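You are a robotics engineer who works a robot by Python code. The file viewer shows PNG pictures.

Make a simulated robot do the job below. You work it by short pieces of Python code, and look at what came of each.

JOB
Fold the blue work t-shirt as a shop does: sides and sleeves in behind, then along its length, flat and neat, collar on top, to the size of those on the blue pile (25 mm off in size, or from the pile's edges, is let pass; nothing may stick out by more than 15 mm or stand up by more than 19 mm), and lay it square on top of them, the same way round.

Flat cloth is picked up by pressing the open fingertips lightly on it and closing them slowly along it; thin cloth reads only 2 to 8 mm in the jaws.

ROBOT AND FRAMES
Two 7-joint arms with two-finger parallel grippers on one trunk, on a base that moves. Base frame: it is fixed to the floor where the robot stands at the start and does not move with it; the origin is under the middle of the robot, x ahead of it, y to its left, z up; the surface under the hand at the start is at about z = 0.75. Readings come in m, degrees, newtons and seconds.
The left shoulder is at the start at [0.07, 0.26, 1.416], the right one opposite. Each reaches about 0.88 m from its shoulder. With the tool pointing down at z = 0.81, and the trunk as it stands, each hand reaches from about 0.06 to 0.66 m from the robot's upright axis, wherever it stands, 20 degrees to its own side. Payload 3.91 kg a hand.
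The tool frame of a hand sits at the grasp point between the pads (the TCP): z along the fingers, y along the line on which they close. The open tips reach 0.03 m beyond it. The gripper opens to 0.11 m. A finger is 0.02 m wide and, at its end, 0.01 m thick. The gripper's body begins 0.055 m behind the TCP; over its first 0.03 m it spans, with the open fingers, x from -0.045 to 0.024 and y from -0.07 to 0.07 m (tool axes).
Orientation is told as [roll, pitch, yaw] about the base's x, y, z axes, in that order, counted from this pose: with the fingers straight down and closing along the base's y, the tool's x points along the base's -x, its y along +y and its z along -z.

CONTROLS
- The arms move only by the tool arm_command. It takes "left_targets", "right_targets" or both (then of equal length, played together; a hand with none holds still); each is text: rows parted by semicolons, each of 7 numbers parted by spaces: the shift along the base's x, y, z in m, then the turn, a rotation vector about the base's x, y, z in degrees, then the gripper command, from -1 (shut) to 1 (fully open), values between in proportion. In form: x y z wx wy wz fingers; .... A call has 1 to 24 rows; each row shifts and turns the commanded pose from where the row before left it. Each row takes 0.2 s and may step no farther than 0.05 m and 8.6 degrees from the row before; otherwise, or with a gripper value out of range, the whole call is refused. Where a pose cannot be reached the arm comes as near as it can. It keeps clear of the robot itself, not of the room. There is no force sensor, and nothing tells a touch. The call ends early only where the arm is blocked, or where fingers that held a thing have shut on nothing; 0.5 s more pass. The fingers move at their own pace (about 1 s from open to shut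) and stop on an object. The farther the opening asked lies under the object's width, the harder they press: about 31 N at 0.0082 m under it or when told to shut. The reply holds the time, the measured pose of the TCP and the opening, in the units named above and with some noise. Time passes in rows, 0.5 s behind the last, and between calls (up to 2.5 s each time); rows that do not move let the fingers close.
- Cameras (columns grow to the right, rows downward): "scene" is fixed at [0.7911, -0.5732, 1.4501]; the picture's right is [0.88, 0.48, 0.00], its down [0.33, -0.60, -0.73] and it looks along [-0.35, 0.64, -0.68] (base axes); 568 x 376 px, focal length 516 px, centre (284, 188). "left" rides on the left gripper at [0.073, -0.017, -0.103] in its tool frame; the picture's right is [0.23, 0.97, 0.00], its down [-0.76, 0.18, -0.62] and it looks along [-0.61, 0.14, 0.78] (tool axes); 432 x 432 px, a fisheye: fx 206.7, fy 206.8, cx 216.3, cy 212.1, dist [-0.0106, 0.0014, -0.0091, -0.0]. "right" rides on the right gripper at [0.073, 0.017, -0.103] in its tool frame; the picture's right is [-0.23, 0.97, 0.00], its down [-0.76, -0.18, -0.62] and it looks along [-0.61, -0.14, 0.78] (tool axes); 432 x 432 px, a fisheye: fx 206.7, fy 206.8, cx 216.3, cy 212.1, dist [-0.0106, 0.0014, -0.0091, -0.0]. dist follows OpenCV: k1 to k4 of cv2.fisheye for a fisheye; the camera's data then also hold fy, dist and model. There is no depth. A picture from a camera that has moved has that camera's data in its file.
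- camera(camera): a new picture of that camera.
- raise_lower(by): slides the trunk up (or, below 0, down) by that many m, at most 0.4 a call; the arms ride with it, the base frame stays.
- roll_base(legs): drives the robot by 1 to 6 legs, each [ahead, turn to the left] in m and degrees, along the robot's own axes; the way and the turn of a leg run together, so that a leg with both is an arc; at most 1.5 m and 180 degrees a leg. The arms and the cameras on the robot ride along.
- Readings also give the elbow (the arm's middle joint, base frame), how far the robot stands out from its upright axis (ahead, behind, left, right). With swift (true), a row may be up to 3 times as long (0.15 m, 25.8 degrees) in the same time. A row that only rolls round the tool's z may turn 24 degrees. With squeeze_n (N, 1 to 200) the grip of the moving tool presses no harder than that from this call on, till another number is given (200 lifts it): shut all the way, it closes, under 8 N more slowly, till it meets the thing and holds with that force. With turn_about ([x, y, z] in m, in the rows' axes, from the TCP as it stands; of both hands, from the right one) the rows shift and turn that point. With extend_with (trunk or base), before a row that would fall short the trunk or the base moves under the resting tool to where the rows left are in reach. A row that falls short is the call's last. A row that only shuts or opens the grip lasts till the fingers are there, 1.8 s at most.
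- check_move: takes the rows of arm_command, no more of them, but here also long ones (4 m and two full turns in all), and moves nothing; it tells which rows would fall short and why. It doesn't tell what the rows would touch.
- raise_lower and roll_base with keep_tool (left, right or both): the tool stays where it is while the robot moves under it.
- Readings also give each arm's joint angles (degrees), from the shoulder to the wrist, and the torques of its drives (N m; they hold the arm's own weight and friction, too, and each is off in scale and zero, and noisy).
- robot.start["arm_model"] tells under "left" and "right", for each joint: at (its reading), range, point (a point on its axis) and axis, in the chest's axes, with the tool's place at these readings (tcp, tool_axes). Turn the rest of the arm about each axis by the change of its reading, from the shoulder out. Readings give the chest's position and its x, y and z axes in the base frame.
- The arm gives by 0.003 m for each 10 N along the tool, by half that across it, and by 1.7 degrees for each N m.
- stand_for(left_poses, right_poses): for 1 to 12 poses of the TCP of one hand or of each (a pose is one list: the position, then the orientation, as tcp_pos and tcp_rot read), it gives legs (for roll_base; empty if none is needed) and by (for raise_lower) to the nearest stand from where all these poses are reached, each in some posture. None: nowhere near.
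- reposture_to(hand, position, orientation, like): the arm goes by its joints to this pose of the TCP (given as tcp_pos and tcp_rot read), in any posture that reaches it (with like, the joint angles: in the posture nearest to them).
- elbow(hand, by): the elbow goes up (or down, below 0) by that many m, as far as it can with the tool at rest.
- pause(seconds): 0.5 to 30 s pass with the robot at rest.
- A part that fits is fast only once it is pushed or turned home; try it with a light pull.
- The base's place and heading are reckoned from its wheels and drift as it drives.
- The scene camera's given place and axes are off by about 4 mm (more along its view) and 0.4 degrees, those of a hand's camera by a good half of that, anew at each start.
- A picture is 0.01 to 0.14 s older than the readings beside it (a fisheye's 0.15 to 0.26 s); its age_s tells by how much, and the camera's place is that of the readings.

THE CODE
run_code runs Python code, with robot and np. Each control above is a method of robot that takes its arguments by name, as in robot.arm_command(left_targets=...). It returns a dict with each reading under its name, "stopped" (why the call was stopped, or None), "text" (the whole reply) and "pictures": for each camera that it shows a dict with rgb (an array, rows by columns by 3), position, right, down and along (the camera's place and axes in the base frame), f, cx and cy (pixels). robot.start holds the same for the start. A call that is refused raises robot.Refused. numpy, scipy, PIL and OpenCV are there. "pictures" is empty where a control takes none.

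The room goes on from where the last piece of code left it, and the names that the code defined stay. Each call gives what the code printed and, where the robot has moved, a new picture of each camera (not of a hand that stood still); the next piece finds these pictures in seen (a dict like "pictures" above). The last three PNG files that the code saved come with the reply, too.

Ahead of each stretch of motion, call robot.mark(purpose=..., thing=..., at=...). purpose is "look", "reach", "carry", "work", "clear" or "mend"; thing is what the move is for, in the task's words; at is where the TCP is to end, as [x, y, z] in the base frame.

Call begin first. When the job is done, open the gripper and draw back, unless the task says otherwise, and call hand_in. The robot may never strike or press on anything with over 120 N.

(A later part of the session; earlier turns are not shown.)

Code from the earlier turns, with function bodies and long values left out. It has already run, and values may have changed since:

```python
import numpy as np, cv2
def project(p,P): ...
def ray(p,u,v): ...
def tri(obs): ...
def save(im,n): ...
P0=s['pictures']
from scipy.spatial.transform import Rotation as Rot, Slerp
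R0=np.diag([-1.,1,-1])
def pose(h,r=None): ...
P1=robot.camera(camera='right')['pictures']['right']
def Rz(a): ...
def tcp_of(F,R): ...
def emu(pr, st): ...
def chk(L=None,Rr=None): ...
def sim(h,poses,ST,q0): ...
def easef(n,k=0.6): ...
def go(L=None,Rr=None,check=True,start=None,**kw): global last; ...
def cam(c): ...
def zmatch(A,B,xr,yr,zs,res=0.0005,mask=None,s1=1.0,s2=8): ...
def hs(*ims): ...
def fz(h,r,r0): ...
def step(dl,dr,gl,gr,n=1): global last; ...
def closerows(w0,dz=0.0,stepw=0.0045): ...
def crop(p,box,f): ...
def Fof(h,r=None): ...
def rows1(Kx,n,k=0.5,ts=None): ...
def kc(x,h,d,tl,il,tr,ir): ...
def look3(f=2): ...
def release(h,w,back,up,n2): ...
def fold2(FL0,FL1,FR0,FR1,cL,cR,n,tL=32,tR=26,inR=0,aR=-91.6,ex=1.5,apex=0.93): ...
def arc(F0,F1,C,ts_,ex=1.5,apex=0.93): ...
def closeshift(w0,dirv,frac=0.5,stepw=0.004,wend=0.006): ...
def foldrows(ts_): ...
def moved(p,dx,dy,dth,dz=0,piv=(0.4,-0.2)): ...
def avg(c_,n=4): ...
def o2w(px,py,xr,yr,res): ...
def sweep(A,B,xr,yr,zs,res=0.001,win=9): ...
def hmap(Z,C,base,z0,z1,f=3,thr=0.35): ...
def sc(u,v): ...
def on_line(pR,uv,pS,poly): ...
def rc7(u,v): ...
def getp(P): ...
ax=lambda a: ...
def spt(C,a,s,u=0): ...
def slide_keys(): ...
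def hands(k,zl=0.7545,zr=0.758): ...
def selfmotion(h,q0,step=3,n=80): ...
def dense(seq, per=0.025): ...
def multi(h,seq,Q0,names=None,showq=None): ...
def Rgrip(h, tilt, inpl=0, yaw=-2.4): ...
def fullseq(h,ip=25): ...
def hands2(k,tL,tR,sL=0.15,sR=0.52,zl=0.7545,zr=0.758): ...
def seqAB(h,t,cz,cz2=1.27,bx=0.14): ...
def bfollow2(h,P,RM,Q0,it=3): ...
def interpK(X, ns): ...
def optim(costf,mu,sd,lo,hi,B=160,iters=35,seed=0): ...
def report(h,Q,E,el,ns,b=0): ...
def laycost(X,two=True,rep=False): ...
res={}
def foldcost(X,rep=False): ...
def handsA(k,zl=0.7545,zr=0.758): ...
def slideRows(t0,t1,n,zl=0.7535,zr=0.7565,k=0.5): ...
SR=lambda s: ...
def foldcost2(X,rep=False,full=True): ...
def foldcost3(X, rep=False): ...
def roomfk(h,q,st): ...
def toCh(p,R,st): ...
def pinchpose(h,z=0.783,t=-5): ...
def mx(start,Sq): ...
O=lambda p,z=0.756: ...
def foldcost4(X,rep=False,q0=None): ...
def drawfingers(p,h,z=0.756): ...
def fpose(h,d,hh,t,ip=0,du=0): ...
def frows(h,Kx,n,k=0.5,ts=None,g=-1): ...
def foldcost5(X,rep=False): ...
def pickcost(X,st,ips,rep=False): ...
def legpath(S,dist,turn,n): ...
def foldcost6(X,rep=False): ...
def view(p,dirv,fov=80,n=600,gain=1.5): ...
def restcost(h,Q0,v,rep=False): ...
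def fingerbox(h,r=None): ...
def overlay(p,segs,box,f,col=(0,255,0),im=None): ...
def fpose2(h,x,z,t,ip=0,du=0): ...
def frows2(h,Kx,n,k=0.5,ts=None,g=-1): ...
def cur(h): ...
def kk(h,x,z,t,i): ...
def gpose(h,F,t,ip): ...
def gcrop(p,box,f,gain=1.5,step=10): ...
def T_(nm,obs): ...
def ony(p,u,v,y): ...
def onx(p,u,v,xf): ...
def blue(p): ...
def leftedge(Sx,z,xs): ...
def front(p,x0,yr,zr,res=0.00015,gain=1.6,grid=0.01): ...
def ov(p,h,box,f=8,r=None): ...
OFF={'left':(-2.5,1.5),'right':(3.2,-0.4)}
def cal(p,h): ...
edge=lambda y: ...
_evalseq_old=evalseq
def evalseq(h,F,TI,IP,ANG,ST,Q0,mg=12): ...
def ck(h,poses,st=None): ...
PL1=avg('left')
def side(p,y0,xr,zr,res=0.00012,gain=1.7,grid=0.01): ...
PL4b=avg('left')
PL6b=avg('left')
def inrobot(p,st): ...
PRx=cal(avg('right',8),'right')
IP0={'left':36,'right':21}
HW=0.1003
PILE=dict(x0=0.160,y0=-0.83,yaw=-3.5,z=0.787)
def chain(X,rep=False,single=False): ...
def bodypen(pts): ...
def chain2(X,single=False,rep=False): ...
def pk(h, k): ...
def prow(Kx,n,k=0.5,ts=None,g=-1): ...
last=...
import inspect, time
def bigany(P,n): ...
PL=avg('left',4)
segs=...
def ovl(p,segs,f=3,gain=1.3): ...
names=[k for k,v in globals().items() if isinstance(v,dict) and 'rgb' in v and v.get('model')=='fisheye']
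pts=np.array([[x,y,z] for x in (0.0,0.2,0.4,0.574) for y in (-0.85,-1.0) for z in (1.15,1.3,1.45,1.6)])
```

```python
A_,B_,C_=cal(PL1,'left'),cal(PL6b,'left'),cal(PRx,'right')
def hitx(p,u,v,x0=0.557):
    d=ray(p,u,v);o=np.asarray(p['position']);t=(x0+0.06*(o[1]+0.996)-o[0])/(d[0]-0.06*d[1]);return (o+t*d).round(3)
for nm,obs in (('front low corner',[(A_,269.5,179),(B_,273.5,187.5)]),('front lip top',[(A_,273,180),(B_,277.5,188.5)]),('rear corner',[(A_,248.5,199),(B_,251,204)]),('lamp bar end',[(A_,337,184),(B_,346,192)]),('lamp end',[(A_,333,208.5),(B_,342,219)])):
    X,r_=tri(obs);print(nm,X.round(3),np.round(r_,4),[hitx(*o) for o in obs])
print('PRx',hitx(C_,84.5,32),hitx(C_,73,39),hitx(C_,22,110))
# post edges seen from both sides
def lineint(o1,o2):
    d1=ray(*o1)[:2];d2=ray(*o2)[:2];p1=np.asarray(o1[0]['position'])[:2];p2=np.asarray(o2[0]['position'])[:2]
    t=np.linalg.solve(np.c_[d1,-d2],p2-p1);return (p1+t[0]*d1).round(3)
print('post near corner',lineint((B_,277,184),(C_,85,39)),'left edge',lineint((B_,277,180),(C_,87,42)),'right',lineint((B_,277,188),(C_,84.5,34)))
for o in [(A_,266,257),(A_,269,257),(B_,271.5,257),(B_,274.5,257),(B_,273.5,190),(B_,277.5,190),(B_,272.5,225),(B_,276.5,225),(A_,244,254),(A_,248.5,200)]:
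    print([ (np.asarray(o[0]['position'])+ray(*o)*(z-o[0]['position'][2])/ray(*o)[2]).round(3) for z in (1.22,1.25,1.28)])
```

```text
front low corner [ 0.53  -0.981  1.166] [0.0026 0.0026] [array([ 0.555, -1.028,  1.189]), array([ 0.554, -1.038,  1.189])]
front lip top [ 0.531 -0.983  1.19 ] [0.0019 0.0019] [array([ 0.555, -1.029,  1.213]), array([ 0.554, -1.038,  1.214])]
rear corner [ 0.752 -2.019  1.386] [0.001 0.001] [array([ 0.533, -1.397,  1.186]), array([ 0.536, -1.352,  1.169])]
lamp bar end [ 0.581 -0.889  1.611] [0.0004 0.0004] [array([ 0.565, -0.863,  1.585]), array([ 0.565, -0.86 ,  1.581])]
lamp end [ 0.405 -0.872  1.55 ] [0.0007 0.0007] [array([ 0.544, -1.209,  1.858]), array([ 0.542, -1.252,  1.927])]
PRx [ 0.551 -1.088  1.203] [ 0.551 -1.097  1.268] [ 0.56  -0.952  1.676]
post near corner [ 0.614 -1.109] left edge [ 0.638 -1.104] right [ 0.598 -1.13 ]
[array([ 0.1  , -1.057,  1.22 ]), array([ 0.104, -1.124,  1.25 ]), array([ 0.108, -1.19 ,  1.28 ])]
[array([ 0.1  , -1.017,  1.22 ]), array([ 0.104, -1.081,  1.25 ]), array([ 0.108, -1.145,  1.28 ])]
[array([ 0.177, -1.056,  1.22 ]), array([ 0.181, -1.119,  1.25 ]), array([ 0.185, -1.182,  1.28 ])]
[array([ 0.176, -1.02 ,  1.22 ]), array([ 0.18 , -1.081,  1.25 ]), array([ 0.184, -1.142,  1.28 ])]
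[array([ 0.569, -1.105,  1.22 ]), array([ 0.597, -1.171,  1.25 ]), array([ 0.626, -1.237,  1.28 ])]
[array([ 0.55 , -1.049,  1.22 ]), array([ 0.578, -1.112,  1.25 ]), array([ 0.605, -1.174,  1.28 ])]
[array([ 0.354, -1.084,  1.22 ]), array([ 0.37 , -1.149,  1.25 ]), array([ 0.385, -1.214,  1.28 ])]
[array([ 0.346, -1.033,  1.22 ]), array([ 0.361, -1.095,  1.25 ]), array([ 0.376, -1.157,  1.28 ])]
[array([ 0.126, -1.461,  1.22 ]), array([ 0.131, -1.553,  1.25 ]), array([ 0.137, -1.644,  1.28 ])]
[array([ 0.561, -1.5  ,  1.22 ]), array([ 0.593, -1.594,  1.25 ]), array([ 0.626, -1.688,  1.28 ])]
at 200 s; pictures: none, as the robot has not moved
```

```python
stN=np.array([-0.2204,-0.2181,-3.78,1.4269])
K_now=np.array([0.351,-0.288,1.129,3,48,74,4,-3.])
print(Fof('left').round(4),Fof('right').round(4),[(pk(h,K_now)[0]-pose(h)[0]).round(4) for h in ('left','right')],[np.degrees((pk(h,K_now)[1]*pose(h)[1].inv()).magnitude()).round(1) for h in ('left','right')])
LAY=np.array([[0.003,1.112],[0.10,1.022],[0.17,0.955],[0.245,0.874],[0.299,0.803]])
def handpts(h,F,TI,IP,ANG):
    T_,B=TI.shape
    RM=(Rot.from_euler('ZYX',np.stack([ANG,-TI,-IP],-1).reshape(-1,3),degrees=True)*Rz(-90 if h=='left' else 90)).as_matrix().reshape(T_,B,3,3)@R0
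    loc=np.array([[0.095,0.04,-0.10],[0.095,-0.04,-0.10],[0.095,0.04,-0.135],[0.095,-0.04,-0.135],[0.024,0.07,-0.055],[0.024,-0.07,-0.055],[0.045,0.07,-0.12],[0.045,-0.07,-0.12]])-[0,0,0.03]
    return F[:,:,None]+np.einsum('tbij,kj->tbki',RM,loc)
POST=np.array([0.574,-1.013]);SHY=-1.0
def obst(P):
    d1=np.hypot(np.maximum(0,np.abs(P[...,0]-POST[0])-0.018),np.maximum(0,np.abs(P[...,1]-POST[1])-0.018))
    d2=np.hypot(np.maximum(0,P[...,1]-(SHY-0.05*(P[...,0]-0.15))),np.maximum(0,np.abs(P[...,2]-1.21)-0.04))
    d3=np.hypot(np.maximum(0,np.abs(P[...,0]+0.015)-0.018),np.maximum(0,np.abs(P[...,1]+0.987)-0.018))
    return np.minimum(np.minimum(d1,d2),d3).min(-1)
def plan3(X,single=False,rep=False,ret=False):
    B=len(X);o=np.ones(B);bx,by,h1,h2,c2=X[:,:5].T
    if single: h2=h1
    S1=np.stack([bx,by,h1,1.427*o],1);S2=np.stack([bx,by,h2,c2],1)
    d=K_now[:2]-stN[:2];th=np.radians(h1-stN[2]);C3=np.stack([bx+np.cos(th)*d[0]-np.sin(th)*d[1],by+np.sin(th)*d[0]+np.cos(th)*d[1]],1);a3=K_now[3]+h1-stN[2]
    pa=ax(PILE['yaw']);pc=lambda s,z:np.tile(np.r_[np.array([PILE['x0'],PILE['y0']])+s*pa,z],(B,1))
    C=np.array([np.c_[C3,K_now[2]*o],pc(*LAY[0]),pc(*LAY[2]),pc(*LAY[2]),pc(*LAY[4])])
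    A=np.array([a3]+[PILE['yaw']*o]*4);ST=np.array([S1,S1,S1,S2,S2]);ns=[16,10,6,10]
    Ci,Ai,STi=interpK(C,ns),interpK(A,ns),interpK(ST,ns)
    tot=0.01*(h2-h1)**2+(300*np.maximum(0,bx-0.055*np.cos(np.radians(h1))-0.098*np.sin(np.radians(h1))-0.158))**2+(300*np.maximum(0,0.318-np.hypot(bx-0.196,by+0.635)))**2
    for i,h in enumerate(('left','right')):
        v=X[:,5+9*i:14+9*i];sg=1-2*i
        F=Ci+sg*HW*np.stack([-np.sin(np.radians(Ai)),np.cos(np.radians(Ai)),0*Ai],-1)
        TI=interpK(np.array([K_now[4+i]*o,v[:,0],v[:,1],v[:,1],v[:,2]]),ns);IP=IP0[h]+interpK(np.array([K_now[6+i]*o,v[:,3],v[:,4],v[:,4],v[:,5]]),ns)
        AN=Ai+interpK(np.array([0*o,v[:,6],v[:,7],v[:,7],v[:,8]]),ns)
        c,Q,E,el=evalseq(h,F,TI,IP,AN,STi,np.tile(last[h+'_joint angles'],(B,1)))
        ob=obst(handpts(h,F,TI,IP,AN)).min(0)
        tot=tot+c+0.15*(v[:,3:6]**2).sum(1)+0.04*v[:,6]**2+0.06*v[:,7]**2+0.2*v[:,8]**2+0.1*np.maximum(0,v[:,2]+25)**2+0.03*np.maximum(0,-v[:,0]-35)**2+0.03*np.maximum(0,v[:,0]-25)**2+0.05*np.maximum(0,v[:,1]-10)**2+(500*np.maximum(0,0.025-ob))**2
        if rep: print(h,'tilts',v[0,:3].round(),'inplane',v[0,3:6].round(),'yaw',v[0,6:].round(),'cost',c.round(1),'clear',ob.round(3));report(h,Q,E,el,ns)
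    if rep: print('after ride',C3.round(3),a3.round(),'stands',S1[0].round(3),S2[0].round(3))
    return tot
mu=[0.10,-0.315,-50,-36,1.33, -30,-5,-25,3,1,0,0,0,0, 26,15,-16,4,0,2,0,0,0]
sd=[0.03,0.015,6,5,0.03]+[10,10,6,3,3,2,6,5,3]*2
lo=[-0.1,-0.45,-80,-80,1.2]+[-70,-60,-60,-15,-15,-10,-30,-30,-15]*2;hi=[0.2,-0.2,-10,0,1.427]+[70,60,10,15,15,10,30,30,15]*2
t0=time.time()
for sg_ in (False,True):
    r_=optim(lambda X:plan3(X,sg_),mu,sd,lo,hi,B=140,iters=30);res['p3',sg_]=r_;print(sg_,r_[0],time.time()-t0);plan3(r_[1][None],sg_,True)
```

```text
[ 0.3461 -0.1879  1.1288] [ 0.3558 -0.3885  1.1285] [array([-0.0002,  0.0002,  0.0002]), array([0.0005, 0.0005, 0.0006])] [np.float64(0.4), np.float64(0.3)]
False 119.20221184278789 8.0132155418396
left tilts [-35. -17. -26.] inplane [ 1. -1. -1.] yaw [-4.  2. -1.] cost [7.] clear [0.268]
   l 0 [ 54  40 -73 119 -25 -42  20] m 24 e 0 el [ 0.68 -0.36  1.25]
   l 1 [ 54  10 -73 116 -57 -42 138] m 11 e 0 el [ 0.54 -0.5   1.21]
   l 2 [ 46  24 -77 102 -39 -42 103] m 26 e 0 el [ 0.6  -0.41  1.18]
   l 3 [ 59  -2 -77  89 -58 -32 108] m 21 e 0 el [ 0.55 -0.38  1.14]
   l 4 [ 55  -3 -82  42 -42   6  73] m 20 e 0 el [ 0.53 -0.37  1.12]
right tilts [ 34.  15. -12.] inplane [4. 3. 3.] yaw [-7.  3.  2.] cost [76.2] clear [0.034]
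   r 0 [  10   -7  -41  112   67  -33 -127] m 15 e 0 el [ 0.01 -0.54  1.06]
   r 1 [  17    4  -10  122   42 -100 -161] m 11 e 0 el [-0.04 -0.63  1.08]
   r 2 [  27   -9  -21   74   34  -74 -159] m 11 e 0 el [ 0.07 -0.63  1.11]
   r 3 [  22   26  -27  110   53 -104 -148] m 10 e 0 el [ 0.03 -0.77  1.02]
   r 4 [  48   -3  -29   29   31  -77 -136] m 10 e 0 el [ 0.25 -0.71  1.09]
after ride [[ 0.351 -0.827]] [-54.] stands [  0.101  -0.309 -61.049   1.427] [  0.101  -0.309 -37.772   1.33 ]
True 192.22825815596795 16.07412552833557
left tilts [-39. -33. -30.] inplane [1. 1. 2.] yaw [-1. -1. -1.] cost [6.2] clear [0.311]
   l 0 [ 54  40 -73 119 -25 -42  20] m 24 e 0 el [ 0.7  -0.15  1.25]
   l 1 [ 52 -11 -73  91 -52 -33 120] m 11 e 0 el [ 0.5  -0.41  1.21]
   l 2 [ 49   1 -77  70 -40 -13  91] m 11 e 0 el [ 0.55 -0.35  1.18]
   l 3 [ 57   3 -71  84 -52 -19 107] m 23 e 0 el [ 0.58 -0.37  1.12]
   l 4 [ 54   2 -78  48 -40   5  79] m 25 e 0 el [ 0.57 -0.36  1.1 ]
right tilts [51. 28. -1.] inplane [3. 0. 5.] yaw [-4.  1.  4.] cost [79.4] clear [0.025]
   r 0 [  10   -7  -41  112   67  -33 -127] m 15 e 0 el [ 0.11 -0.51  1.06]
   r 1 [  6  88 -44 126   3 -31 -26] m 12 e 1 el [-0.25 -0.78  1.39]
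   r 2 [ 36  45 -50  91 -44 -44 -34] m 18 e 0 el [-0.05 -0.81  1.21]
   r 3 [ 47  47 -44 101 -73 -45 -11] m 11 e 0 el [-0.04 -0.84  1.14]
   r 4 [ 61   7 -67  29 -50 -49 -48] m 10 e 0 el [ 0.22 -0.75  1.14]
after ride [[ 0.514 -0.694]] [-38.] stands [  0.13   -0.266 -44.931   1.427] [  0.13   -0.266 -44.931   1.315]
at 200 s; pictures: none, as the robot has not moved
```

```python
SM={h:selfmotion(h,last[h+'_joint angles'],3,120) for h in ('left','right')}
for h in SM:
    print(h,len(SM[h]))
    for i in range(0,len(SM[h]),max(1,len(SM[h])//12)):
        print('  ',i,SM[h][i].round().astype(int),roomfk(h,SM[h][i],stN)[2][3].round(2))
```

```text
left 71
   0 [ 100   26 -146  120   22  -43   39] [0.22 0.16 1.46]
   5 [  95   31 -136  120   14  -42   36] [0.21 0.19 1.43]
   10 [  89   35 -126  120    7  -42   33] [0.2  0.21 1.4 ]
   15 [  82   38 -115  120   -1  -42   30] [0.19 0.23 1.37]
   20 [  75   40 -104  120   -7  -42   27] [0.18 0.24 1.34]
   25 [ 67  41 -93 120 -14 -42  25] [0.16 0.24 1.31]
   30 [ 60  41 -82 120 -20 -42  22] [0.15 0.24 1.28]
   35 [ 53  40 -71 120 -27 -43  20] [0.13 0.24 1.25]
   40 [ 46  38 -60 119 -33 -44  17] [0.12 0.23 1.22]
   45 [ 39  34 -50 119 -41 -44  15] [0.1  0.22 1.19]
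   50 [ 34  30 -39 119 -48 -46  12] [0.08 0.19 1.16]
   55 [ 29  24 -29 118 -56 -47   9] [0.07 0.16 1.13]
   60 [ 25  18 -20 118 -65 -49   6] [0.06 0.13 1.11]
   65 [ 23  11 -11 117 -73 -51   3] [0.04 0.09 1.1 ]
   70 [ 22   4  -2 117 -83 -53   1] [0.04 0.05 1.09]
right 22
   0 [  19    2  -56  110   84  -39 -122] [-0.03 -0.48  1.07]
   1 [  18    1  -55  111   82  -38 -123] [-0.03 -0.47  1.07]
   2 [  17    0  -53  111   80  -38 -123] [-0.04 -0.47  1.07]
   3 [  16   -1  -51  111   78  -37 -124] [-0.04 -0.46  1.07]
   4 [  15   -2  -49  111   76  -37 -124] [-0.05 -0.45  1.07]
   5 [  14   -3  -48  111   74  -36 -125] [-0.06 -0.45  1.07]
   6 [  13   -4  -46  111   73  -35 -125] [-0.06 -0.44  1.06]
   7 [  12   -5  -44  112   71  -35 -126] [-0.07 -0.43  1.06]
   8 [  11   -6  -43  112   69  -34 -126] [-0.07 -0.43  1.06]
   9 [  10   -7  -41  112   67  -34 -127] [-0.08 -0.42  1.06]
   10 [   9   -8  -39  112   65  -33 -127] [-0.08 -0.41  1.06]
   11 [   8   -9  -38  112   63  -33 -128] [-0.09 -0.41  1.06]
   12 [   7  -11  -36  112   61  -32 -128] [-0.09 -0.4   1.06]
   13 [   6  -12  -34  113   59  -32 -129] [-0.1  -0.39  1.07]
   14 [   6  -13  -33  113   57  -31 -130] [-0.1  -0.38  1.07]
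   15 [   5  -14  -31  113   56  -31 -130] [-0.1  -0.38  1.07]
   16 [   4  -16  -30  113   54  -30 -131] [-0.11 -0.37  1.07]
   17 [   3  -17  -28  113   52  -30 -131] [-0.11 -0.36  1.07]
   18 [   3  -18  -27  113   50  -29 -132] [-0.12 -0.35  1.07]
   19 [   2  -20  -25  113   48  -29 -133] [-0.12 -0.35  1.08]
   20 [   1  -21  -23  113   46  -28 -133] [-0.12 -0.34  1.08]
   21 [   1  -22  -22  114   44  -28 -134] [-0.12 -0.33  1.08]
at 200 s; pictures: none, as the robot has not moved
```

```python
def colpen(S):
    hr=np.radians(S[...,2]);return (300*np.maximum(0,S[...,0]-0.055*np.cos(hr)-0.098*np.sin(hr)-0.158))**2+(300*np.maximum(0,0.318-np.hypot(S[...,0]-0.196,S[...,1]+0.635)))**2+(300*np.maximum(0,-0.40-S[...,1]))**2
def layz(s): return np.interp(s,LAY[:,0],LAY[:,1])
def plan4(X,rep=False,ws=0.3):
    B=len(X);o=np.ones(B);bx,by,h1,dist,turn,c2,sm=X[:,:7].T
    S1=np.stack([bx,by,h1,1.427*o],1);LP=legpath(S1,dist,turn,6)
    for k,s_ in enumerate(LP): s_[:,3]=1.427+(c2-1.427)*(k+1)/6
    S2=LP[-1]
    d=K_now[:2]-stN[:2];th=np.radians(h1-stN[2]);C3=np.stack([bx+np.cos(th)*d[0]-np.sin(th)*d[1],by+np.sin(th)*d[0]+np.cos(th)*d[1]],1);a3=K_now[3]+h1-stN[2]
    pa=ax(PILE['yaw']);pc=lambda s,z:np.c_[np.array([PILE['x0'],PILE['y0']])+(s*o)[:,None]*pa,z*o]
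    C=np.array([np.c_[C3,K_now[2]*o],pc(*LAY[0]),pc(sm,layz(sm)),pc(sm,layz(sm)),pc(*LAY[4])])
    A=np.array([a3]+[PILE['yaw']*o]*4);ns=[16,10,6,10]
    Ci,Ai=interpK(C,ns),interpK(A,ns);STi=np.array([S1]*27+LP+[S2]*10)
    tot=0.005*turn**2+100*dist**2+colpen(STi).max(0)
    for i,h in enumerate(('left','right')):
        v=X[:,7+9*i:16+9*i];sg=1-2*i
        F=Ci+sg*HW*np.stack([-np.sin(np.radians(Ai)),np.cos(np.radians(Ai)),0*Ai],-1)
        TI=interpK(np.array([K_now[4+i]*o,v[:,0],v[:,1],v[:,1],v[:,2]]),ns);IP=IP0[h]+interpK(np.array([K_now[6+i]*o,v[:,3],v[:,4],v[:,4],v[:,5]]),ns)
        AN=Ai+interpK(np.array([0*o,v[:,6],v[:,7],v[:,7],v[:,8]]),ns)
        c,Q,E,el=evalseq(h,F,TI,IP,AN,STi,np.tile(last[h+'_joint angles'],(B,1)))
        ob=obst(handpts(h,F,TI,IP,AN)).min(0);sing=np.maximum(0,np.abs(Q[...,5])-76).max(0)
        tot=tot+c+ws*sing**2+0.15*(v[:,3:6]**2).sum(1)+0.03*v[:,6]**2+0.05*v[:,7]**2+0.2*v[:,8]**2+0.15*np.maximum(0,v[:,2]+25)**2+0.01*np.maximum(0,-v[:,0]-35)**2+0.01*np.maximum(0,v[:,0]-35)**2+0.015*np.maximum(0,v[:,1]-15)**2+(500*np.maximum(0,0.025-ob))**2
        if rep: print(h,'tilts',v[0,:3].round(),'inplane',v[0,3:6].round(),'yaw',v[0,6:].round(),'cost',c.round(1),'clear',ob.round(3),'max j6',np.abs(Q[...,5]).max().round());report(h,Q,E,el,ns)
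    if rep: print('after ride',C3.round(3),a3.round(),'stands',S1[0].round(3),S2[0].round(3),'leg',dist.round(3),turn.round(),'sm',sm.round(3))
    return tot
lo=[-0.3,-0.45,-85,-0.1,-40,1.2,0.05]+[-70,-60,-60,-15,-15,-10,-30,-30,-15]*2;hi=[0.2,-0.2,-10,0.35,50,1.427,0.25]+[80,70,10,15,15,10,30,30,15]*2
sd=[0.05,0.025,8,0.05,8,0.03,0.03]+[14,12,6,3,3,2,7,6,3]*2
t0=time.time()
for j,mu in enumerate([[0.05,-0.33,-58,0.05,20,1.35,0.17, -20,-5,-25,3,1,0,0,0,0, 55,30,-16,4,0,2,0,0,0],[-0.03,-0.35,-45,0.15,15,1.38,0.17, 0,0,-25,3,1,0,0,0,0, 60,35,-16,4,0,2,0,0,0],[0.09,-0.31,-65,0.0,20,1.38,0.19, -20,-5,-25,3,1,0,0,0,0, 50,15,-16,4,0,2,0,0,0]]):
    r_=optim(plan4,mu,sd,lo,hi,B=160,iters=45,seed=j);res['p4',j]=r_;print(j,r_[0],time.time()-t0);plan4(r_[1][None],True)
```

```text
0 107.57563425891298 12.85435938835144
left tilts [-39. -17. -25.] inplane [1. 0. 0.] yaw [-2.  1.  0.] cost [6.1] clear [0.312] max j6 48.0
   l 0 [ 54  40 -73 119 -25 -42  20] m 24 e 0 el [ 0.68 -0.23  1.25]
   l 1 [ 53  -1 -70 100 -55 -33 126] m 13 e 0 el [ 0.51 -0.43  1.21]
   l 2 [ 47  12 -81  66 -29 -18  80] m 21 e 0 el [ 0.56 -0.36  1.17]
   l 3 [ 51  -4 -84  70 -39 -23  82] m 19 e 0 el [ 0.56 -0.35  1.13]
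   l 4 [ 50  -9 -85  39 -37   4  71] m 13 e 0 el [ 0.54 -0.37  1.13]
right tilts [ 53.  22. -17.] inplane [2. 1. 4.] yaw [-5. -3.  1.] cost [80.5] clear [0.024] max j6 74.0
   r 0 [  10   -7  -41  112   67  -33 -127] m 15 e 0 el [ 0.05 -0.52  1.06]
   r 1 [ 15  67 -32 122 -23 -35 -27] m 15 e 0 el [-0.29 -0.75  1.28]
   r 2 [ 47  12 -58  47 -26 -43 -57] m 21 e 0 el [ 0.08 -0.75  1.18]
   r 3 [ 24  41 -34  95 -53 -62 -26] m 31 e 0 el [ 0.05 -0.85  1.1 ]
   r 4 [ 52  12 -49  30 -56 -71 -49] m 12 e 0 el [ 0.28 -0.79  1.15]
after ride [[ 0.434 -0.747]] [-45.] stands [  0.105  -0.275 -51.898   1.427] [  0.149  -0.316 -33.912   1.363] leg [0.061] [18.] sm [0.249]
1 108.01444306078915 25.252801418304443
left tilts [-35. -12. -24.] inplane [1. 1. 1.] yaw [-2. -1. -0.] cost [6.1] clear [0.311] max j6 48.0
   l 0 [ 54  40 -73 119 -25 -42  20] m 24 e 0 el [ 0.67 -0.18  1.25]
   l 1 [ 55  -6 -72  96 -56 -34 123] m 12 e 0 el [ 0.49 -0.42  1.22]
   l 2 [ 50   5 -85  59 -29 -17  76] m 16 e 0 el [ 0.53 -0.36  1.18]
   l 3 [ 52  -3 -86  72 -39 -26  81] m 19 e 0 el [ 0.57 -0.35  1.13]
   l 4 [ 51  -8 -85  42 -37   2  72] m 15 e 0 el [ 0.54 -0.37  1.12]
right tilts [ 53.  23. -17.] inplane [2. 3. 3.] yaw [-5. -3.  2.] cost [79.9] clear [0.023] max j6 74.0
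   r 0 [  10   -7  -41  112   67  -33 -127] m 15 e 0 el [ 0.06 -0.52  1.06]
   r 1 [ 10  76 -36 124 -11 -34 -26] m 15 e 0 el [-0.28 -0.78  1.32]
   r 2 [ 44  17 -57  53 -25 -45 -53] m 19 e 0 el [ 0.07 -0.76  1.18]
   r 3 [ 25  41 -35  96 -51 -63 -25] m 32 e 0 el [ 0.05 -0.85  1.1 ]
   r 4 [ 52  12 -49  30 -57 -71 -50] m 11 e 0 el [ 0.28 -0.79  1.14]
after ride [[ 0.461 -0.715]] [-41.] stands [  0.095  -0.271 -47.292   1.427] [  0.146  -0.315 -34.292   1.357] leg [0.068] [13.] sm [0.249]
2 107.93847863468707 37.510552406311035
left tilts [-40. -22. -25.] inplane [ 0. -0. -1.] yaw [-2.  0.  0.] cost [6.1] clear [0.311] max j6 48.0
   l 0 [ 54  40 -73 119 -25 -42  20] m 24 e 0 el [ 0.69 -0.25  1.25]
   l 1 [ 53   1 -70 102 -54 -33 127] m 12 e 0 el [ 0.52 -0.44  1.2 ]
   l 2 [ 46  14 -79  67 -31 -13  81] m 23 e 0 el [ 0.57 -0.36  1.17]
   l 3 [ 51  -3 -83  67 -41 -17  83] m 19 e 0 el [ 0.56 -0.35  1.13]
   l 4 [ 51  -9 -86  40 -38   3  72] m 14 e 0 el [ 0.54 -0.38  1.13]
right tilts [ 53.  23. -17.] inplane [1. 1. 4.] yaw [-6. -2.  1.] cost [80.7] clear [0.023] max j6 74.0
   r 0 [  10   -7  -41  112   67  -33 -127] m 15 e 0 el [ 0.05 -0.52  1.06]
   r 1 [ 16  65 -32 122 -25 -36 -28] m 15 e 0 el [-0.29 -0.75  1.27]
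   r 2 [ 47  10 -58  47 -26 -43 -58] m 21 e 0 el [ 0.07 -0.75  1.18]
   r 3 [ 24  41 -34  96 -53 -62 -26] m 31 e 0 el [ 0.05 -0.85  1.1 ]
   r 4 [ 52  12 -49  29 -56 -71 -49] m 11 e 0 el [ 0.29 -0.79  1.15]
after ride [[ 0.423 -0.761]] [-47.] stands [  0.106  -0.28  -53.408   1.427] [  0.147  -0.319 -33.844   1.363] leg [0.056] [20.] sm [0.248]
at 200 s; pictures: none, as the robot has not moved
```

```python
def colpen(S):
    hr=np.radians(S[...,2]);return (500*np.maximum(0,S[...,0]-0.055*np.cos(hr)-0.098*np.sin(hr)-0.148))**2+(500*np.maximum(0,0.33-np.hypot(S[...,0]-0.196,S[...,1]+0.635)))**2+(300*np.maximum(0,-0.40-S[...,1]))**2
t0=time.time()
for j,(mu,fix) in enumerate([([0.11,-0.30,-42,0.0,0,1.28,0.2, -35,-15,-25,1,1,0,0,0,0, 55,25,-12,2,2,3,-5,0,0],True),([0.10,-0.28,-48,0.05,15,1.34,0.22, -35,-15,-25,1,1,0,0,0,0, 53,23,-17,2,2,3,-5,0,0],False)]):
    lo_=list(lo);hi_=list(hi);lo_[5]=1.12;hi_[6]=0.27
    if fix: lo_[3]=hi_[3]=lo_[4]=hi_[4]=0
    r_=optim(plan4,mu,sd,lo_,hi_,B=160,iters=55,seed=j);res['p4b',j]=r_;print(j,r_[0],time.time()-t0);plan4(r_[1][None],True)
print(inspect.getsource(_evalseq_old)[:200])
```

```text
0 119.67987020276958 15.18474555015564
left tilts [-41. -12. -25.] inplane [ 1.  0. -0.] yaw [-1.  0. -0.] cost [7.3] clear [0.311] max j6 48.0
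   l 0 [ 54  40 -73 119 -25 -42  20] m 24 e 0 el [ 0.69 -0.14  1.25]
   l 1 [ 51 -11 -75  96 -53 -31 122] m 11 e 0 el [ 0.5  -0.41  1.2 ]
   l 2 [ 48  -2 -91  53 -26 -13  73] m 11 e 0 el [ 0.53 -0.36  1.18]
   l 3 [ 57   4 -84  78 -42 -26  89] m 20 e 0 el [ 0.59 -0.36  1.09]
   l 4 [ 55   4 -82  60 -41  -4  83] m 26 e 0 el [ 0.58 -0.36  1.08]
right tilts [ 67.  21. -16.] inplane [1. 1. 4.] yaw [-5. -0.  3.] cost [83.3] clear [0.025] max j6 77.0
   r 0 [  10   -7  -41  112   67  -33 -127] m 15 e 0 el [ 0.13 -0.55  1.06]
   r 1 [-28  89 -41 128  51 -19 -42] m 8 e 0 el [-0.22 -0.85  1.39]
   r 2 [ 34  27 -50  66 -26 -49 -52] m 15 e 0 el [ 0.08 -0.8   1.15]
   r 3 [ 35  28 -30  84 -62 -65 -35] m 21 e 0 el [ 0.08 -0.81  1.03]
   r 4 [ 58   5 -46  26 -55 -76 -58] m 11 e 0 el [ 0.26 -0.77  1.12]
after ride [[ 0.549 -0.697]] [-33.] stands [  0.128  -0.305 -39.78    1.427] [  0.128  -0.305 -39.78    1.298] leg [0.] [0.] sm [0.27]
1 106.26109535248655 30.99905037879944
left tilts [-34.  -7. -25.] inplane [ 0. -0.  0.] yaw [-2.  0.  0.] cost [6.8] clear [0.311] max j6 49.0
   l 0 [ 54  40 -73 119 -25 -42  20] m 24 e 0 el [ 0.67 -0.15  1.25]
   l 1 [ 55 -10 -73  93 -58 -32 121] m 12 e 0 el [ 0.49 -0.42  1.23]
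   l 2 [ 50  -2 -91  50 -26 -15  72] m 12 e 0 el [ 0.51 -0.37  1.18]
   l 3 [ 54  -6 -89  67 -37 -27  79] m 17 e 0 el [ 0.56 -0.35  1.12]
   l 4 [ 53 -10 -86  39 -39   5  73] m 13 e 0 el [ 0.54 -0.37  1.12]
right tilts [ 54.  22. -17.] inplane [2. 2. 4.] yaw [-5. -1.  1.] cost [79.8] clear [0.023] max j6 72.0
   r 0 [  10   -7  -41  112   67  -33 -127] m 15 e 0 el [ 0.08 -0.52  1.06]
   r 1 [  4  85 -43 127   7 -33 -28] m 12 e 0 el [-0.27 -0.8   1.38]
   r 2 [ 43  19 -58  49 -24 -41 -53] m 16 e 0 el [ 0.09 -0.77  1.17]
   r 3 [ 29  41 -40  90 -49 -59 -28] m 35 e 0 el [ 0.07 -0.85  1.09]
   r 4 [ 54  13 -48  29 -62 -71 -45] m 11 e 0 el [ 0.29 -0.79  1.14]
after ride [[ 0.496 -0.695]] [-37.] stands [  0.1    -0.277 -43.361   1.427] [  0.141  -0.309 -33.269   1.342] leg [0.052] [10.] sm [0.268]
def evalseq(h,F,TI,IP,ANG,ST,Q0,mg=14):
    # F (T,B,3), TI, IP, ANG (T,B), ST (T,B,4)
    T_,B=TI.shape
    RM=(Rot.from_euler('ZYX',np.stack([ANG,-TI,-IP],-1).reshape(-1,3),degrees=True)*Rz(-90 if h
at 200 s; pictures: none, as the robot has not moved
```

```python
def plan5(X,rep=False,wt=0.02):
    return plan4(X,rep)+wt*np.maximum(0,np.abs(X[:,16]-X[:,7])-35)**2+wt*np.maximum(0,np.abs(X[:,17]-X[:,8])-25)**2
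t0=time.time()
for j,(mu,fix) in enumerate([([0.11,-0.31,-45,0.0,0,1.28,0.2, -10,-10,-25,1,1,0,0,0,0, 45,20,-12,2,2,3,-5,0,0],True),([0.08,-0.30,-55,0.05,20,1.34,0.2, -10,-10,-25,1,1,0,0,0,0, 45,20,-17,2,2,3,-5,0,0],False),([-0.05,-0.35,-45,0.18,20,1.34,0.15, 10,0,-25,1,1,0,0,0,0, 45,25,-17,2,2,3,-5,0,0],False)]):
    lo_=list(lo);hi_=list(hi);lo_[5]=1.12;hi_[6]=0.27
    if fix: lo_[3]=hi_[3]=lo_[4]=hi_[4]=0
    r_=optim(plan5,mu,sd,lo_,hi_,B=160,iters=55,seed=j);res['p5',j]=r_;print(j,r_[0],time.time()-t0);plan5(r_[1][None],True)
```

```text
0 159.27283357442002 14.531190395355225
left tilts [-12.   2. -26.] inplane [ 5.  0. -0.] yaw [-15.  -0.  -0.] cost [8.6] clear [0.31] max j6 52.0
   l 0 [ 54  40 -73 119 -25 -42  20] m 24 e 0 el [ 0.69 -0.21  1.25]
   l 1 [ 61 -12 -81 104 -67 -45 123] m 10 e 0 el [ 0.5  -0.49  1.26]
   l 2 [ 49   6 -98  69 -18 -32  74] m 10 e 0 el [ 0.56 -0.38  1.18]
   l 3 [ 60  11 -84  94 -51 -45  98] m 29 e 0 el [ 0.61 -0.39  1.08]
   l 4 [ 55  16 -76  76 -45  -8  90] m 33 e 0 el [ 0.62 -0.35  1.05]
right tilts [ 52.  25. -13.] inplane [2. 3. 7.] yaw [-5. -4.  5.] cost [83.7] clear [0.024] max j6 77.0
   r 0 [  10   -7  -41  112   67  -33 -127] m 15 e 0 el [ 0.09 -0.56  1.06]
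   r 1 [ 13  84 -53 133   6 -40 -30] m 8 e 1 el [-0.27 -0.83  1.37]
   r 2 [ 41  20 -65  60 -19 -46 -46] m 10 e 0 el [ 0.08 -0.8   1.16]
   r 3 [ 42  21 -36  84 -61 -69 -29] m 22 e 0 el [ 0.07 -0.81  1.01]
   r 4 [ 62  -2 -51  27 -56 -75 -56] m 12 e 0 el [ 0.24 -0.77  1.1 ]
after ride [[ 0.494 -0.749]] [-39.] stands [  0.116  -0.315 -45.82    1.427] [  0.116  -0.315 -45.82    1.26 ] leg [0.] [0.] sm [0.27]
1 125.32812119624259 28.627166032791138
left tilts [ -5.   0. -26.] inplane [ 4. -0. -0.] yaw [-14.  -0.   0.] cost [6.6] clear [0.311] max j6 53.0
   l 0 [ 54  40 -73 119 -25 -42  20] m 24 e 0 el [ 0.66 -0.19  1.25]
   l 1 [ 62 -12 -76  94 -68 -48 115] m 10 e 0 el [ 0.46 -0.46  1.26]
   l 2 [ 52   4 -91  61 -25 -28  75] m 10 e 0 el [ 0.52 -0.37  1.19]
   l 3 [ 55  -6 -89  74 -40 -39  81] m 16 e 0 el [ 0.55 -0.36  1.12]
   l 4 [ 53  -9 -83  39 -41   4  72] m 13 e 0 el [ 0.54 -0.37  1.12]
right tilts [ 48.  24. -17.] inplane [2. 1. 3.] yaw [-4. -1.  2.] cost [85.1] clear [0.023] max j6 76.0
   r 0 [  10   -7  -41  112   67  -33 -127] m 15 e 0 el [ 0.04 -0.5   1.06]
   r 1 [ 16  62 -21 120 -42 -38 -23] m 15 e 2 el [-0.27 -0.75  1.25]
   r 2 [ 47  10 -52  38 -23 -37 -66] m 24 e 0 el [ 0.08 -0.73  1.18]
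   r 3 [ 24  38 -26  94 -54 -61 -33] m 29 e 0 el [ 0.04 -0.82  1.07]
   r 4 [ 53  11 -44  29 -55 -74 -54] m 11 e 0 el [ 0.28 -0.78  1.13]
after ride [[ 0.434 -0.713]] [-43.] stands [  0.085  -0.255 -49.429   1.427] [  0.138  -0.303 -34.619   1.338] leg [0.071] [15.] sm [0.253]
2 128.19597557315274 42.164775371551514
left tilts [  0.   7. -24.] inplane [4. 0. 1.] yaw [-12.   1.   0.] cost [6.6] clear [0.313] max j6 53.0
   l 0 [ 54  40 -73 119 -25 -42  20] m 24 e 0 el [ 0.59 -0.13  1.25]
   l 1 [ 63 -12 -76  92 -69 -46 108] m 11 e 0 el [ 0.42 -0.42  1.27]
   l 2 [ 53  -1 -92  52 -23 -26  67] m 11 e 0 el [ 0.45 -0.35  1.2 ]
   l 3 [ 55  -6 -89  76 -39 -44  76] m 16 e 0 el [ 0.52 -0.35  1.12]
   l 4 [ 54 -11 -82  32 -42   8  66] m 11 e 0 el [ 0.49 -0.38  1.13]
right tilts [ 50.  27. -16.] inplane [2. 1. 3.] yaw [-6. -1.  3.] cost [86.2] clear [0.026] max j6 77.0
   r 0 [  10   -7  -41  112   67  -33 -127] m 15 e 0 el [ 0.   -0.51  1.06]
   r 1 [ 13  60 -19 121 -39 -45 -21] m 15 e 1 el [-0.28 -0.78  1.24]
   r 2 [ 48  11 -49  35 -21 -35 -65] m 22 e 1 el [ 0.07 -0.73  1.19]
   r 3 [ 22  37 -24  96 -53 -63 -32] m 30 e 1 el [ 0.03 -0.84  1.06]
   r 4 [ 54  11 -42  28 -53 -74 -55] m 11 e 0 el [ 0.26 -0.79  1.13]
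after ride [[ 0.416 -0.679]] [-37.] stands [  0.022  -0.26  -43.592   1.427] [  0.098  -0.318 -31.259   1.335] leg [0.096] [12.] sm [0.249]
at 200 s; pictures: none, as the robot has not moved
```

```python
def pk(h,k):
    # k: cx,cy,z,ang,tiltL,tiltR,dipL,dipR[,yawL,yawR]
    i=0 if h=='left' else 1;sg=1-2*i;yo=k[8+i] if len(k)>8 else 0
    F=np.array([k[0],k[1],k[2]])+sg*HW*np.r_[ax(k[3]+90),0];R=Rgrip(h,k[4+i],IP0[h]+k[6+i],k[3]+yo);return (tcp_of(F,R),R)
def pilept(s,w=0): return np.array([PILE['x0'],PILE['y0']])+s*ax(PILE['yaw'])+w*ax(PILE['yaw']+90)
def keys_of(x):
    bx,by,h1,dist,turn,c2,sm=x[:7];L_,R_=x[7:16],x[16:25]
    S1=np.array([bx,by,h1,1.427]);S2=legpath(S1[None],dist,turn,1)[0][0];S2[3]=c2
    d=K_now[:2]-stN[:2];C3=np.array([bx,by])+Rz(h1-stN[2]).apply(np.r_[d,0])[:2]
    k0=np.r_[C3,K_now[2],K_now[3]+h1-stN[2],K_now[4:],0,0]
    kk=lambda s,z,j:np.r_[pilept(s),z,PILE['yaw'],L_[j],R_[j],L_[3+j],R_[3+j],L_[6+j],R_[6+j]]
    return S1,S2,[k0,kk(*LAY[0],0),kk(sm,layz(sm),1),kk(*LAY[4],2)]
def lin(a,b,n): return [a+(b-a)*(i+1)/n for i in range(n)]
for j in (0,1):
    S1,S2,Ks=keys_of(res['p5',j][1])
    seq=[(k,S1) for k in lin(Ks[0],Ks[1],10)+lin(Ks[1],Ks[2],7)]+[(Ks[2],s_) for s_ in lin(S1,S2,3)]+[(k,S2) for k in lin(Ks[2],Ks[3],4)]
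    for h in ('left','right'):
        print(j,h,ck(h,[pk(h,k) for k,s_ in seq],np.array([s_ for k,s_ in seq])))
S1,S2,Ks=keys_of(res['p5',0][1])
seq=[(k,S1) for k in lin(Ks[0],Ks[1],10)+lin(Ks[1],Ks[2],7)]+[(Ks[2],s_) for s_ in lin(S1,S2,3)]+[(k,S2) for k in lin(Ks[2],Ks[3],4)]
for h in ('left','right'): o=sim(h,[pk(h,k) for k,s_ in seq],[s_ for k,s_ in seq],last[h+'_joint angles'])
```

```text
0 left left hand would fall short: row 5, 6, 7, 8, 9, 10, 11, 12, 13, 14, 15, 16, 17, 18, 19, 20, 21 (row 5: the arm would meet the other arm; short by 0.03 m and 5.0 degrees; another posture of the arm reaches the last pose; with extend_with the robot looks for a place from which the rows are in reach)
0 right every row is in reach
1 left left hand would fall short: row 5, 6, 7, 8, 9, 10, 11, 12, 13, 14, 15, 19, 20, 21, 22 (row 5: the arm would meet the other arm; short by 0.023 m and 4.0 degrees; another posture of the arm reaches the last pose; with extend_with the robot looks for a place from which the rows are in reach)
1 right every row is in reach
l [ 0.52 -0.65  1.14] -45 [ 57  35 -75 122 -35 -48  36] err 0 margin 22 el [ 0.69 -0.25  1.26] rel [ 0.35  0.45 -0.17]
l [ 0.48 -0.66  1.14] -45 [ 61  29 -77 123 -47 -51  54] err 0 margin 21 el [ 0.68 -0.29  1.27] rel [ 0.37  0.42 -0.16]
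l [ 0.44 -0.66  1.14] -45 [ 64  23 -79 123 -58 -52  73] err 0 margin 21 el [ 0.66 -0.34  1.28] rel [ 0.4   0.38 -0.15]
l [ 0.41 -0.67  1.14] -45 [ 67  16 -80 122 -66 -51  89] err 0 margin 18 el [ 0.65 -0.38  1.29] rel [ 0.41  0.33 -0.14]
l [ 0.37 -0.68  1.14] -45 [ 68  10 -81 120 -70 -50 101] err 0 margin 14 el [ 0.62 -0.41  1.29] rel [ 0.42  0.29 -0.14]
l [ 0.33 -0.68  1.14] -45 [ 68   4 -82 118 -73 -48 110] err 0 margin 11 el [ 0.6  -0.44  1.29] rel [ 0.42  0.26 -0.14]
l [ 0.29 -0.69  1.14] -45 [ 68   0 -82 115 -73 -47 116] err 0 margin 11 el [ 0.57 -0.46  1.29] rel [ 0.42  0.23 -0.14]
l [ 0.26 -0.7   1.14] -45 [ 66  -5 -81 111 -73 -46 120] err 0 margin 11 el [ 0.55 -0.47  1.28] rel [ 0.41  0.2  -0.15]
l [ 0.22 -0.71  1.14] -45 [ 64  -9 -81 108 -71 -45 122] err 0 margin 13 el [ 0.52 -0.48  1.27] rel [ 0.4   0.17 -0.16]
l [ 0.18 -0.71  1.13] -45 [ 61 -12 -81 104 -67 -45 123] err 0 margin 11 el [ 0.49 -0.49  1.26] rel [ 0.39  0.15 -0.17]
l [ 0.22 -0.71  1.1 ] -45 [ 58  -7 -83 102 -61 -47 115] err 0 margin 16 el [ 0.52 -0.47  1.23] rel [ 0.39  0.18 -0.19]
l [ 0.25 -0.72  1.06] -45 [ 56  -2 -85 100 -53 -47 106] err 0 margin 21 el [ 0.54 -0.44  1.22] rel [ 0.38  0.21 -0.21]
l [ 0.29 -0.72  1.02] -45 [ 54   2 -88  97 -45 -46  97] err 0 margin 25 el [ 0.55 -0.42  1.21] rel [ 0.38  0.24 -0.22]
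l [ 0.33 -0.72  0.98] -45 [ 53   5 -91  92 -36 -44  89] err 0 margin 28 el [ 0.56 -0.4   1.2 ] rel [ 0.37  0.26 -0.23]
l [ 0.36 -0.72  0.94] -45 [ 52   6 -94  86 -29 -41  83] err 0 margin 29 el [ 0.57 -0.39  1.19] rel [ 0.37  0.27 -0.24]
l [ 0.4  -0.73  0.9 ] -45 [ 51   7 -96  78 -23 -37  78] err 0 margin 30 el [ 0.57 -0.38  1.18] rel [ 0.36  0.28 -0.24]
l [ 0.44 -0.73  0.87] -45 [ 49   6 -98  69 -18 -32  75] err 0 margin 29 el [ 0.56 -0.38  1.18] rel [ 0.35  0.27 -0.25]
l [ 0.44 -0.73  0.87] -45 [ 53   9 -94  80 -27 -38  80] err 0 margin 32 el [ 0.58 -0.38  1.14] rel [ 0.37  0.29 -0.23]
l [ 0.44 -0.73  0.87] -45 [ 56  11 -89  88 -38 -43  88] err 0 margin 34 el [ 0.6  -0.38  1.11] rel [ 0.38  0.3  -0.21]
l [ 0.44 -0.73  0.87] -45 [ 60  11 -84  94 -51 -45  98] err 0 margin 33 el [ 0.61 -0.39  1.08] rel [ 0.4   0.3  -0.18]
l [ 0.45 -0.73  0.86] -45 [ 59  13 -82  91 -48 -36  96] err 0 margin 36 el [ 0.62 -0.38  1.07] rel [ 0.39  0.32 -0.19]
l [ 0.46 -0.73  0.85] -45 [ 58  15 -80  87 -46 -27  94] err 0 margin 38 el [ 0.62 -0.37  1.06] rel [ 0.39  0.33 -0.2 ]
l [ 0.47 -0.73  0.84] -45 [ 56  16 -78  82 -45 -18  92] err 0 margin 39 el [ 0.62 -0.36  1.06] rel [ 0.38  0.33 -0.2 ]
l [ 0.48 -0.73  0.82] -45 [ 55  16 -77  76 -45  -8  90] err 0 margin 39 el [ 0.62 -0.35  1.05] rel [ 0.38  0.33 -0.21]
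r [ 0.39 -0.82  1.14] -45 [   8   -3  -39  118   66  -40 -129] err 0 margin 18 el [ 0.06 -0.58  1.06] rel [ 0.15 -0.22 -0.37]
r [ 0.36 -0.83  1.14] -45 [   7    2  -37  123   64  -47 -129] err 0 margin 20 el [ 0.03 -0.59  1.05] rel [ 0.14 -0.25 -0.37]
r [ 0.33 -0.84  1.13] -45 [   6    8  -35  127   62  -53 -127] err 0 margin 17 el [-0.   -0.62  1.05] rel [ 0.13 -0.3  -0.37]
r [ 0.3  -0.85  1.13] -45 [   5   17  -35  131   56  -59 -118] err 0 margin 13 el [-0.05 -0.65  1.06] rel [ 0.13 -0.35 -0.36]
r [ 0.27 -0.86  1.13] -45 [  5  30 -37 133  46 -63 -99] err 0 margin 11 el [-0.11 -0.71  1.09] rel [ 0.12 -0.44 -0.33]
r [ 0.25 -0.87  1.13] -45 [  8  48 -43 134  32 -64 -71] err 0 margin 10 el [-0.17 -0.78  1.17] rel [ 0.13 -0.53 -0.26]
r [ 0.22 -0.89  1.13] -45 [ 13  62 -49 135  19 -60 -49] err 0 margin 9 el [-0.21 -0.82  1.24] rel [ 0.13 -0.58 -0.19]
r [ 0.19 -0.9   1.13] -45 [ 15  71 -52 135  11 -54 -38] err 0 margin 9 el [-0.23 -0.83  1.29] rel [ 0.13 -0.61 -0.14]
r [ 0.16 -0.91  1.13] -45 [ 15  78 -53 134   7 -47 -32] err 0 margin 10 el [-0.25 -0.83  1.33] rel [ 0.11 -0.63 -0.09]
r [ 0.14 -0.92  1.13] -45 [ 14  85 -54 133   6 -40 -30] err 0 margin 11 el [-0.27 -0.83  1.37] rel [ 0.1  -0.63 -0.05]
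r [ 0.18 -0.92  1.09] -45 [ 19  74 -53 128  -6 -46 -30] err 0 margin 16 el [-0.23 -0.84  1.31] rel [ 0.13 -0.62 -0.12]
r [ 0.22 -0.92  1.05] -45 [ 24  64 -54 121 -14 -50 -30] err 0 margin 23 el [-0.19 -0.84  1.26] rel [ 0.16 -0.59 -0.17]
r [ 0.26 -0.92  1.02] -45 [ 28  55 -56 113 -19 -52 -32] err 0 margin 31 el [-0.15 -0.84  1.22] rel [ 0.2  -0.55 -0.2 ]
r [ 0.29 -0.93  0.98] -45 [ 31  46 -58 103 -21 -53 -35] err 0 margin 41 el [-0.1  -0.84  1.2 ] rel [ 0.23 -0.52 -0.23]
r [ 0.33 -0.93  0.94] -45 [ 34  38 -60  91 -21 -53 -38] err 0 margin 53 el [-0.04 -0.83  1.18] rel [ 0.26 -0.47 -0.25]
r [ 0.37 -0.93  0.9 ] -45 [ 37  30 -63  77 -20 -51 -41] err 0 margin 53 el [ 0.01 -0.82  1.16] rel [ 0.29 -0.42 -0.26]
r [ 0.41 -0.93  0.87] -45 [ 41  20 -65  60 -19 -46 -45] err 0 margin 43 el [ 0.08 -0.8   1.16] rel [ 0.32 -0.36 -0.27]
r [ 0.41 -0.93  0.87] -45 [ 41  23 -59  71 -29 -55 -41] err 0 margin 46 el [ 0.06 -0.81  1.11] rel [ 0.32 -0.39 -0.26]
r [ 0.41 -0.93  0.87] -45 [ 42  24 -50  79 -43 -62 -36] err 0 margin 41 el [ 0.06 -0.82  1.06] rel [ 0.32 -0.39 -0.25]
r [ 0.41 -0.93  0.87] -45 [ 42  22 -37  84 -62 -69 -28] err 0 margin 22 el [ 0.07 -0.82  1.01] rel [ 0.33 -0.38 -0.25]
r [ 0.42 -0.93  0.86] -45 [ 47  16 -37  72 -71 -73 -29] err 0 margin 13 el [ 0.12 -0.81  1.03] rel [ 0.36 -0.34 -0.23]
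r [ 0.44 -0.93  0.85] -45 [ 52  10 -39  59 -72 -76 -33] err 0 margin 12 el [ 0.16 -0.8   1.05] rel [ 0.38 -0.31 -0.21]
r [ 0.45 -0.93  0.84] -45 [ 57   5 -45  44 -68 -76 -41] err 0 margin 16 el [ 0.2  -0.79  1.08] rel [ 0.4  -0.27 -0.18]
r [ 0.46 -0.93  0.83] -45 [ 63  -2 -52  26 -57 -74 -55] err 0 margin 21 el [ 0.25 -0.77  1.1 ] rel [ 0.41 -0.22 -0.16]
at 200 s; pictures: scene
```

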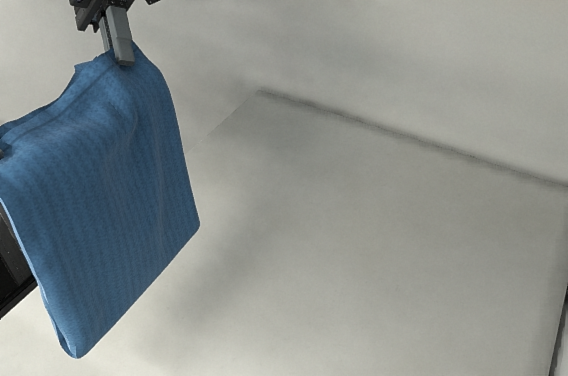

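```python
def ck2(seq):
    P={h:[emu(pk(h,k),s_) if s_ is not None else pk(h,k) for k,s_ in seq] for h in ('left','right')}
    return chk(P['left'],P['right'])['text'][:700]
for key in [('p5',0),('p5',1),('p5',2),('p4b',0)]:
    S1,S2,Ks=keys_of(res[key][1])
    seq=[(k,S1) for k in lin(Ks[0],Ks[1],10)+lin(Ks[1],Ks[2],7)]+[(Ks[2],s_) for s_ in lin(S1,S2,3)]+[(k,S2) for k in lin(Ks[2],Ks[3],4)]
    print(key,ck2(seq))
```

```text
('p5', 0) every row is in reach
('p5', 1) every row is in reach
('p5', 2) every row is in reach
('p4b', 0) every row is in reach
at 200 s; pictures: scene
```

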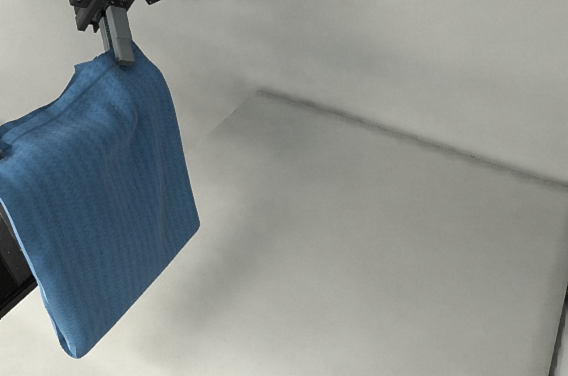

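```python
p_=cal(PL,'left');print(OFF)
save(gcrop(PL,(20,110,180,240),9,1.2),'a.png')
save(gcrop(P1,(80,70,290,260),6,1.2),'b.png')
```

```text
{'left': (-2.5, 1.5), 'right': (3.2, -0.4)}
at 200 s; pictures: a.png, b.png
```

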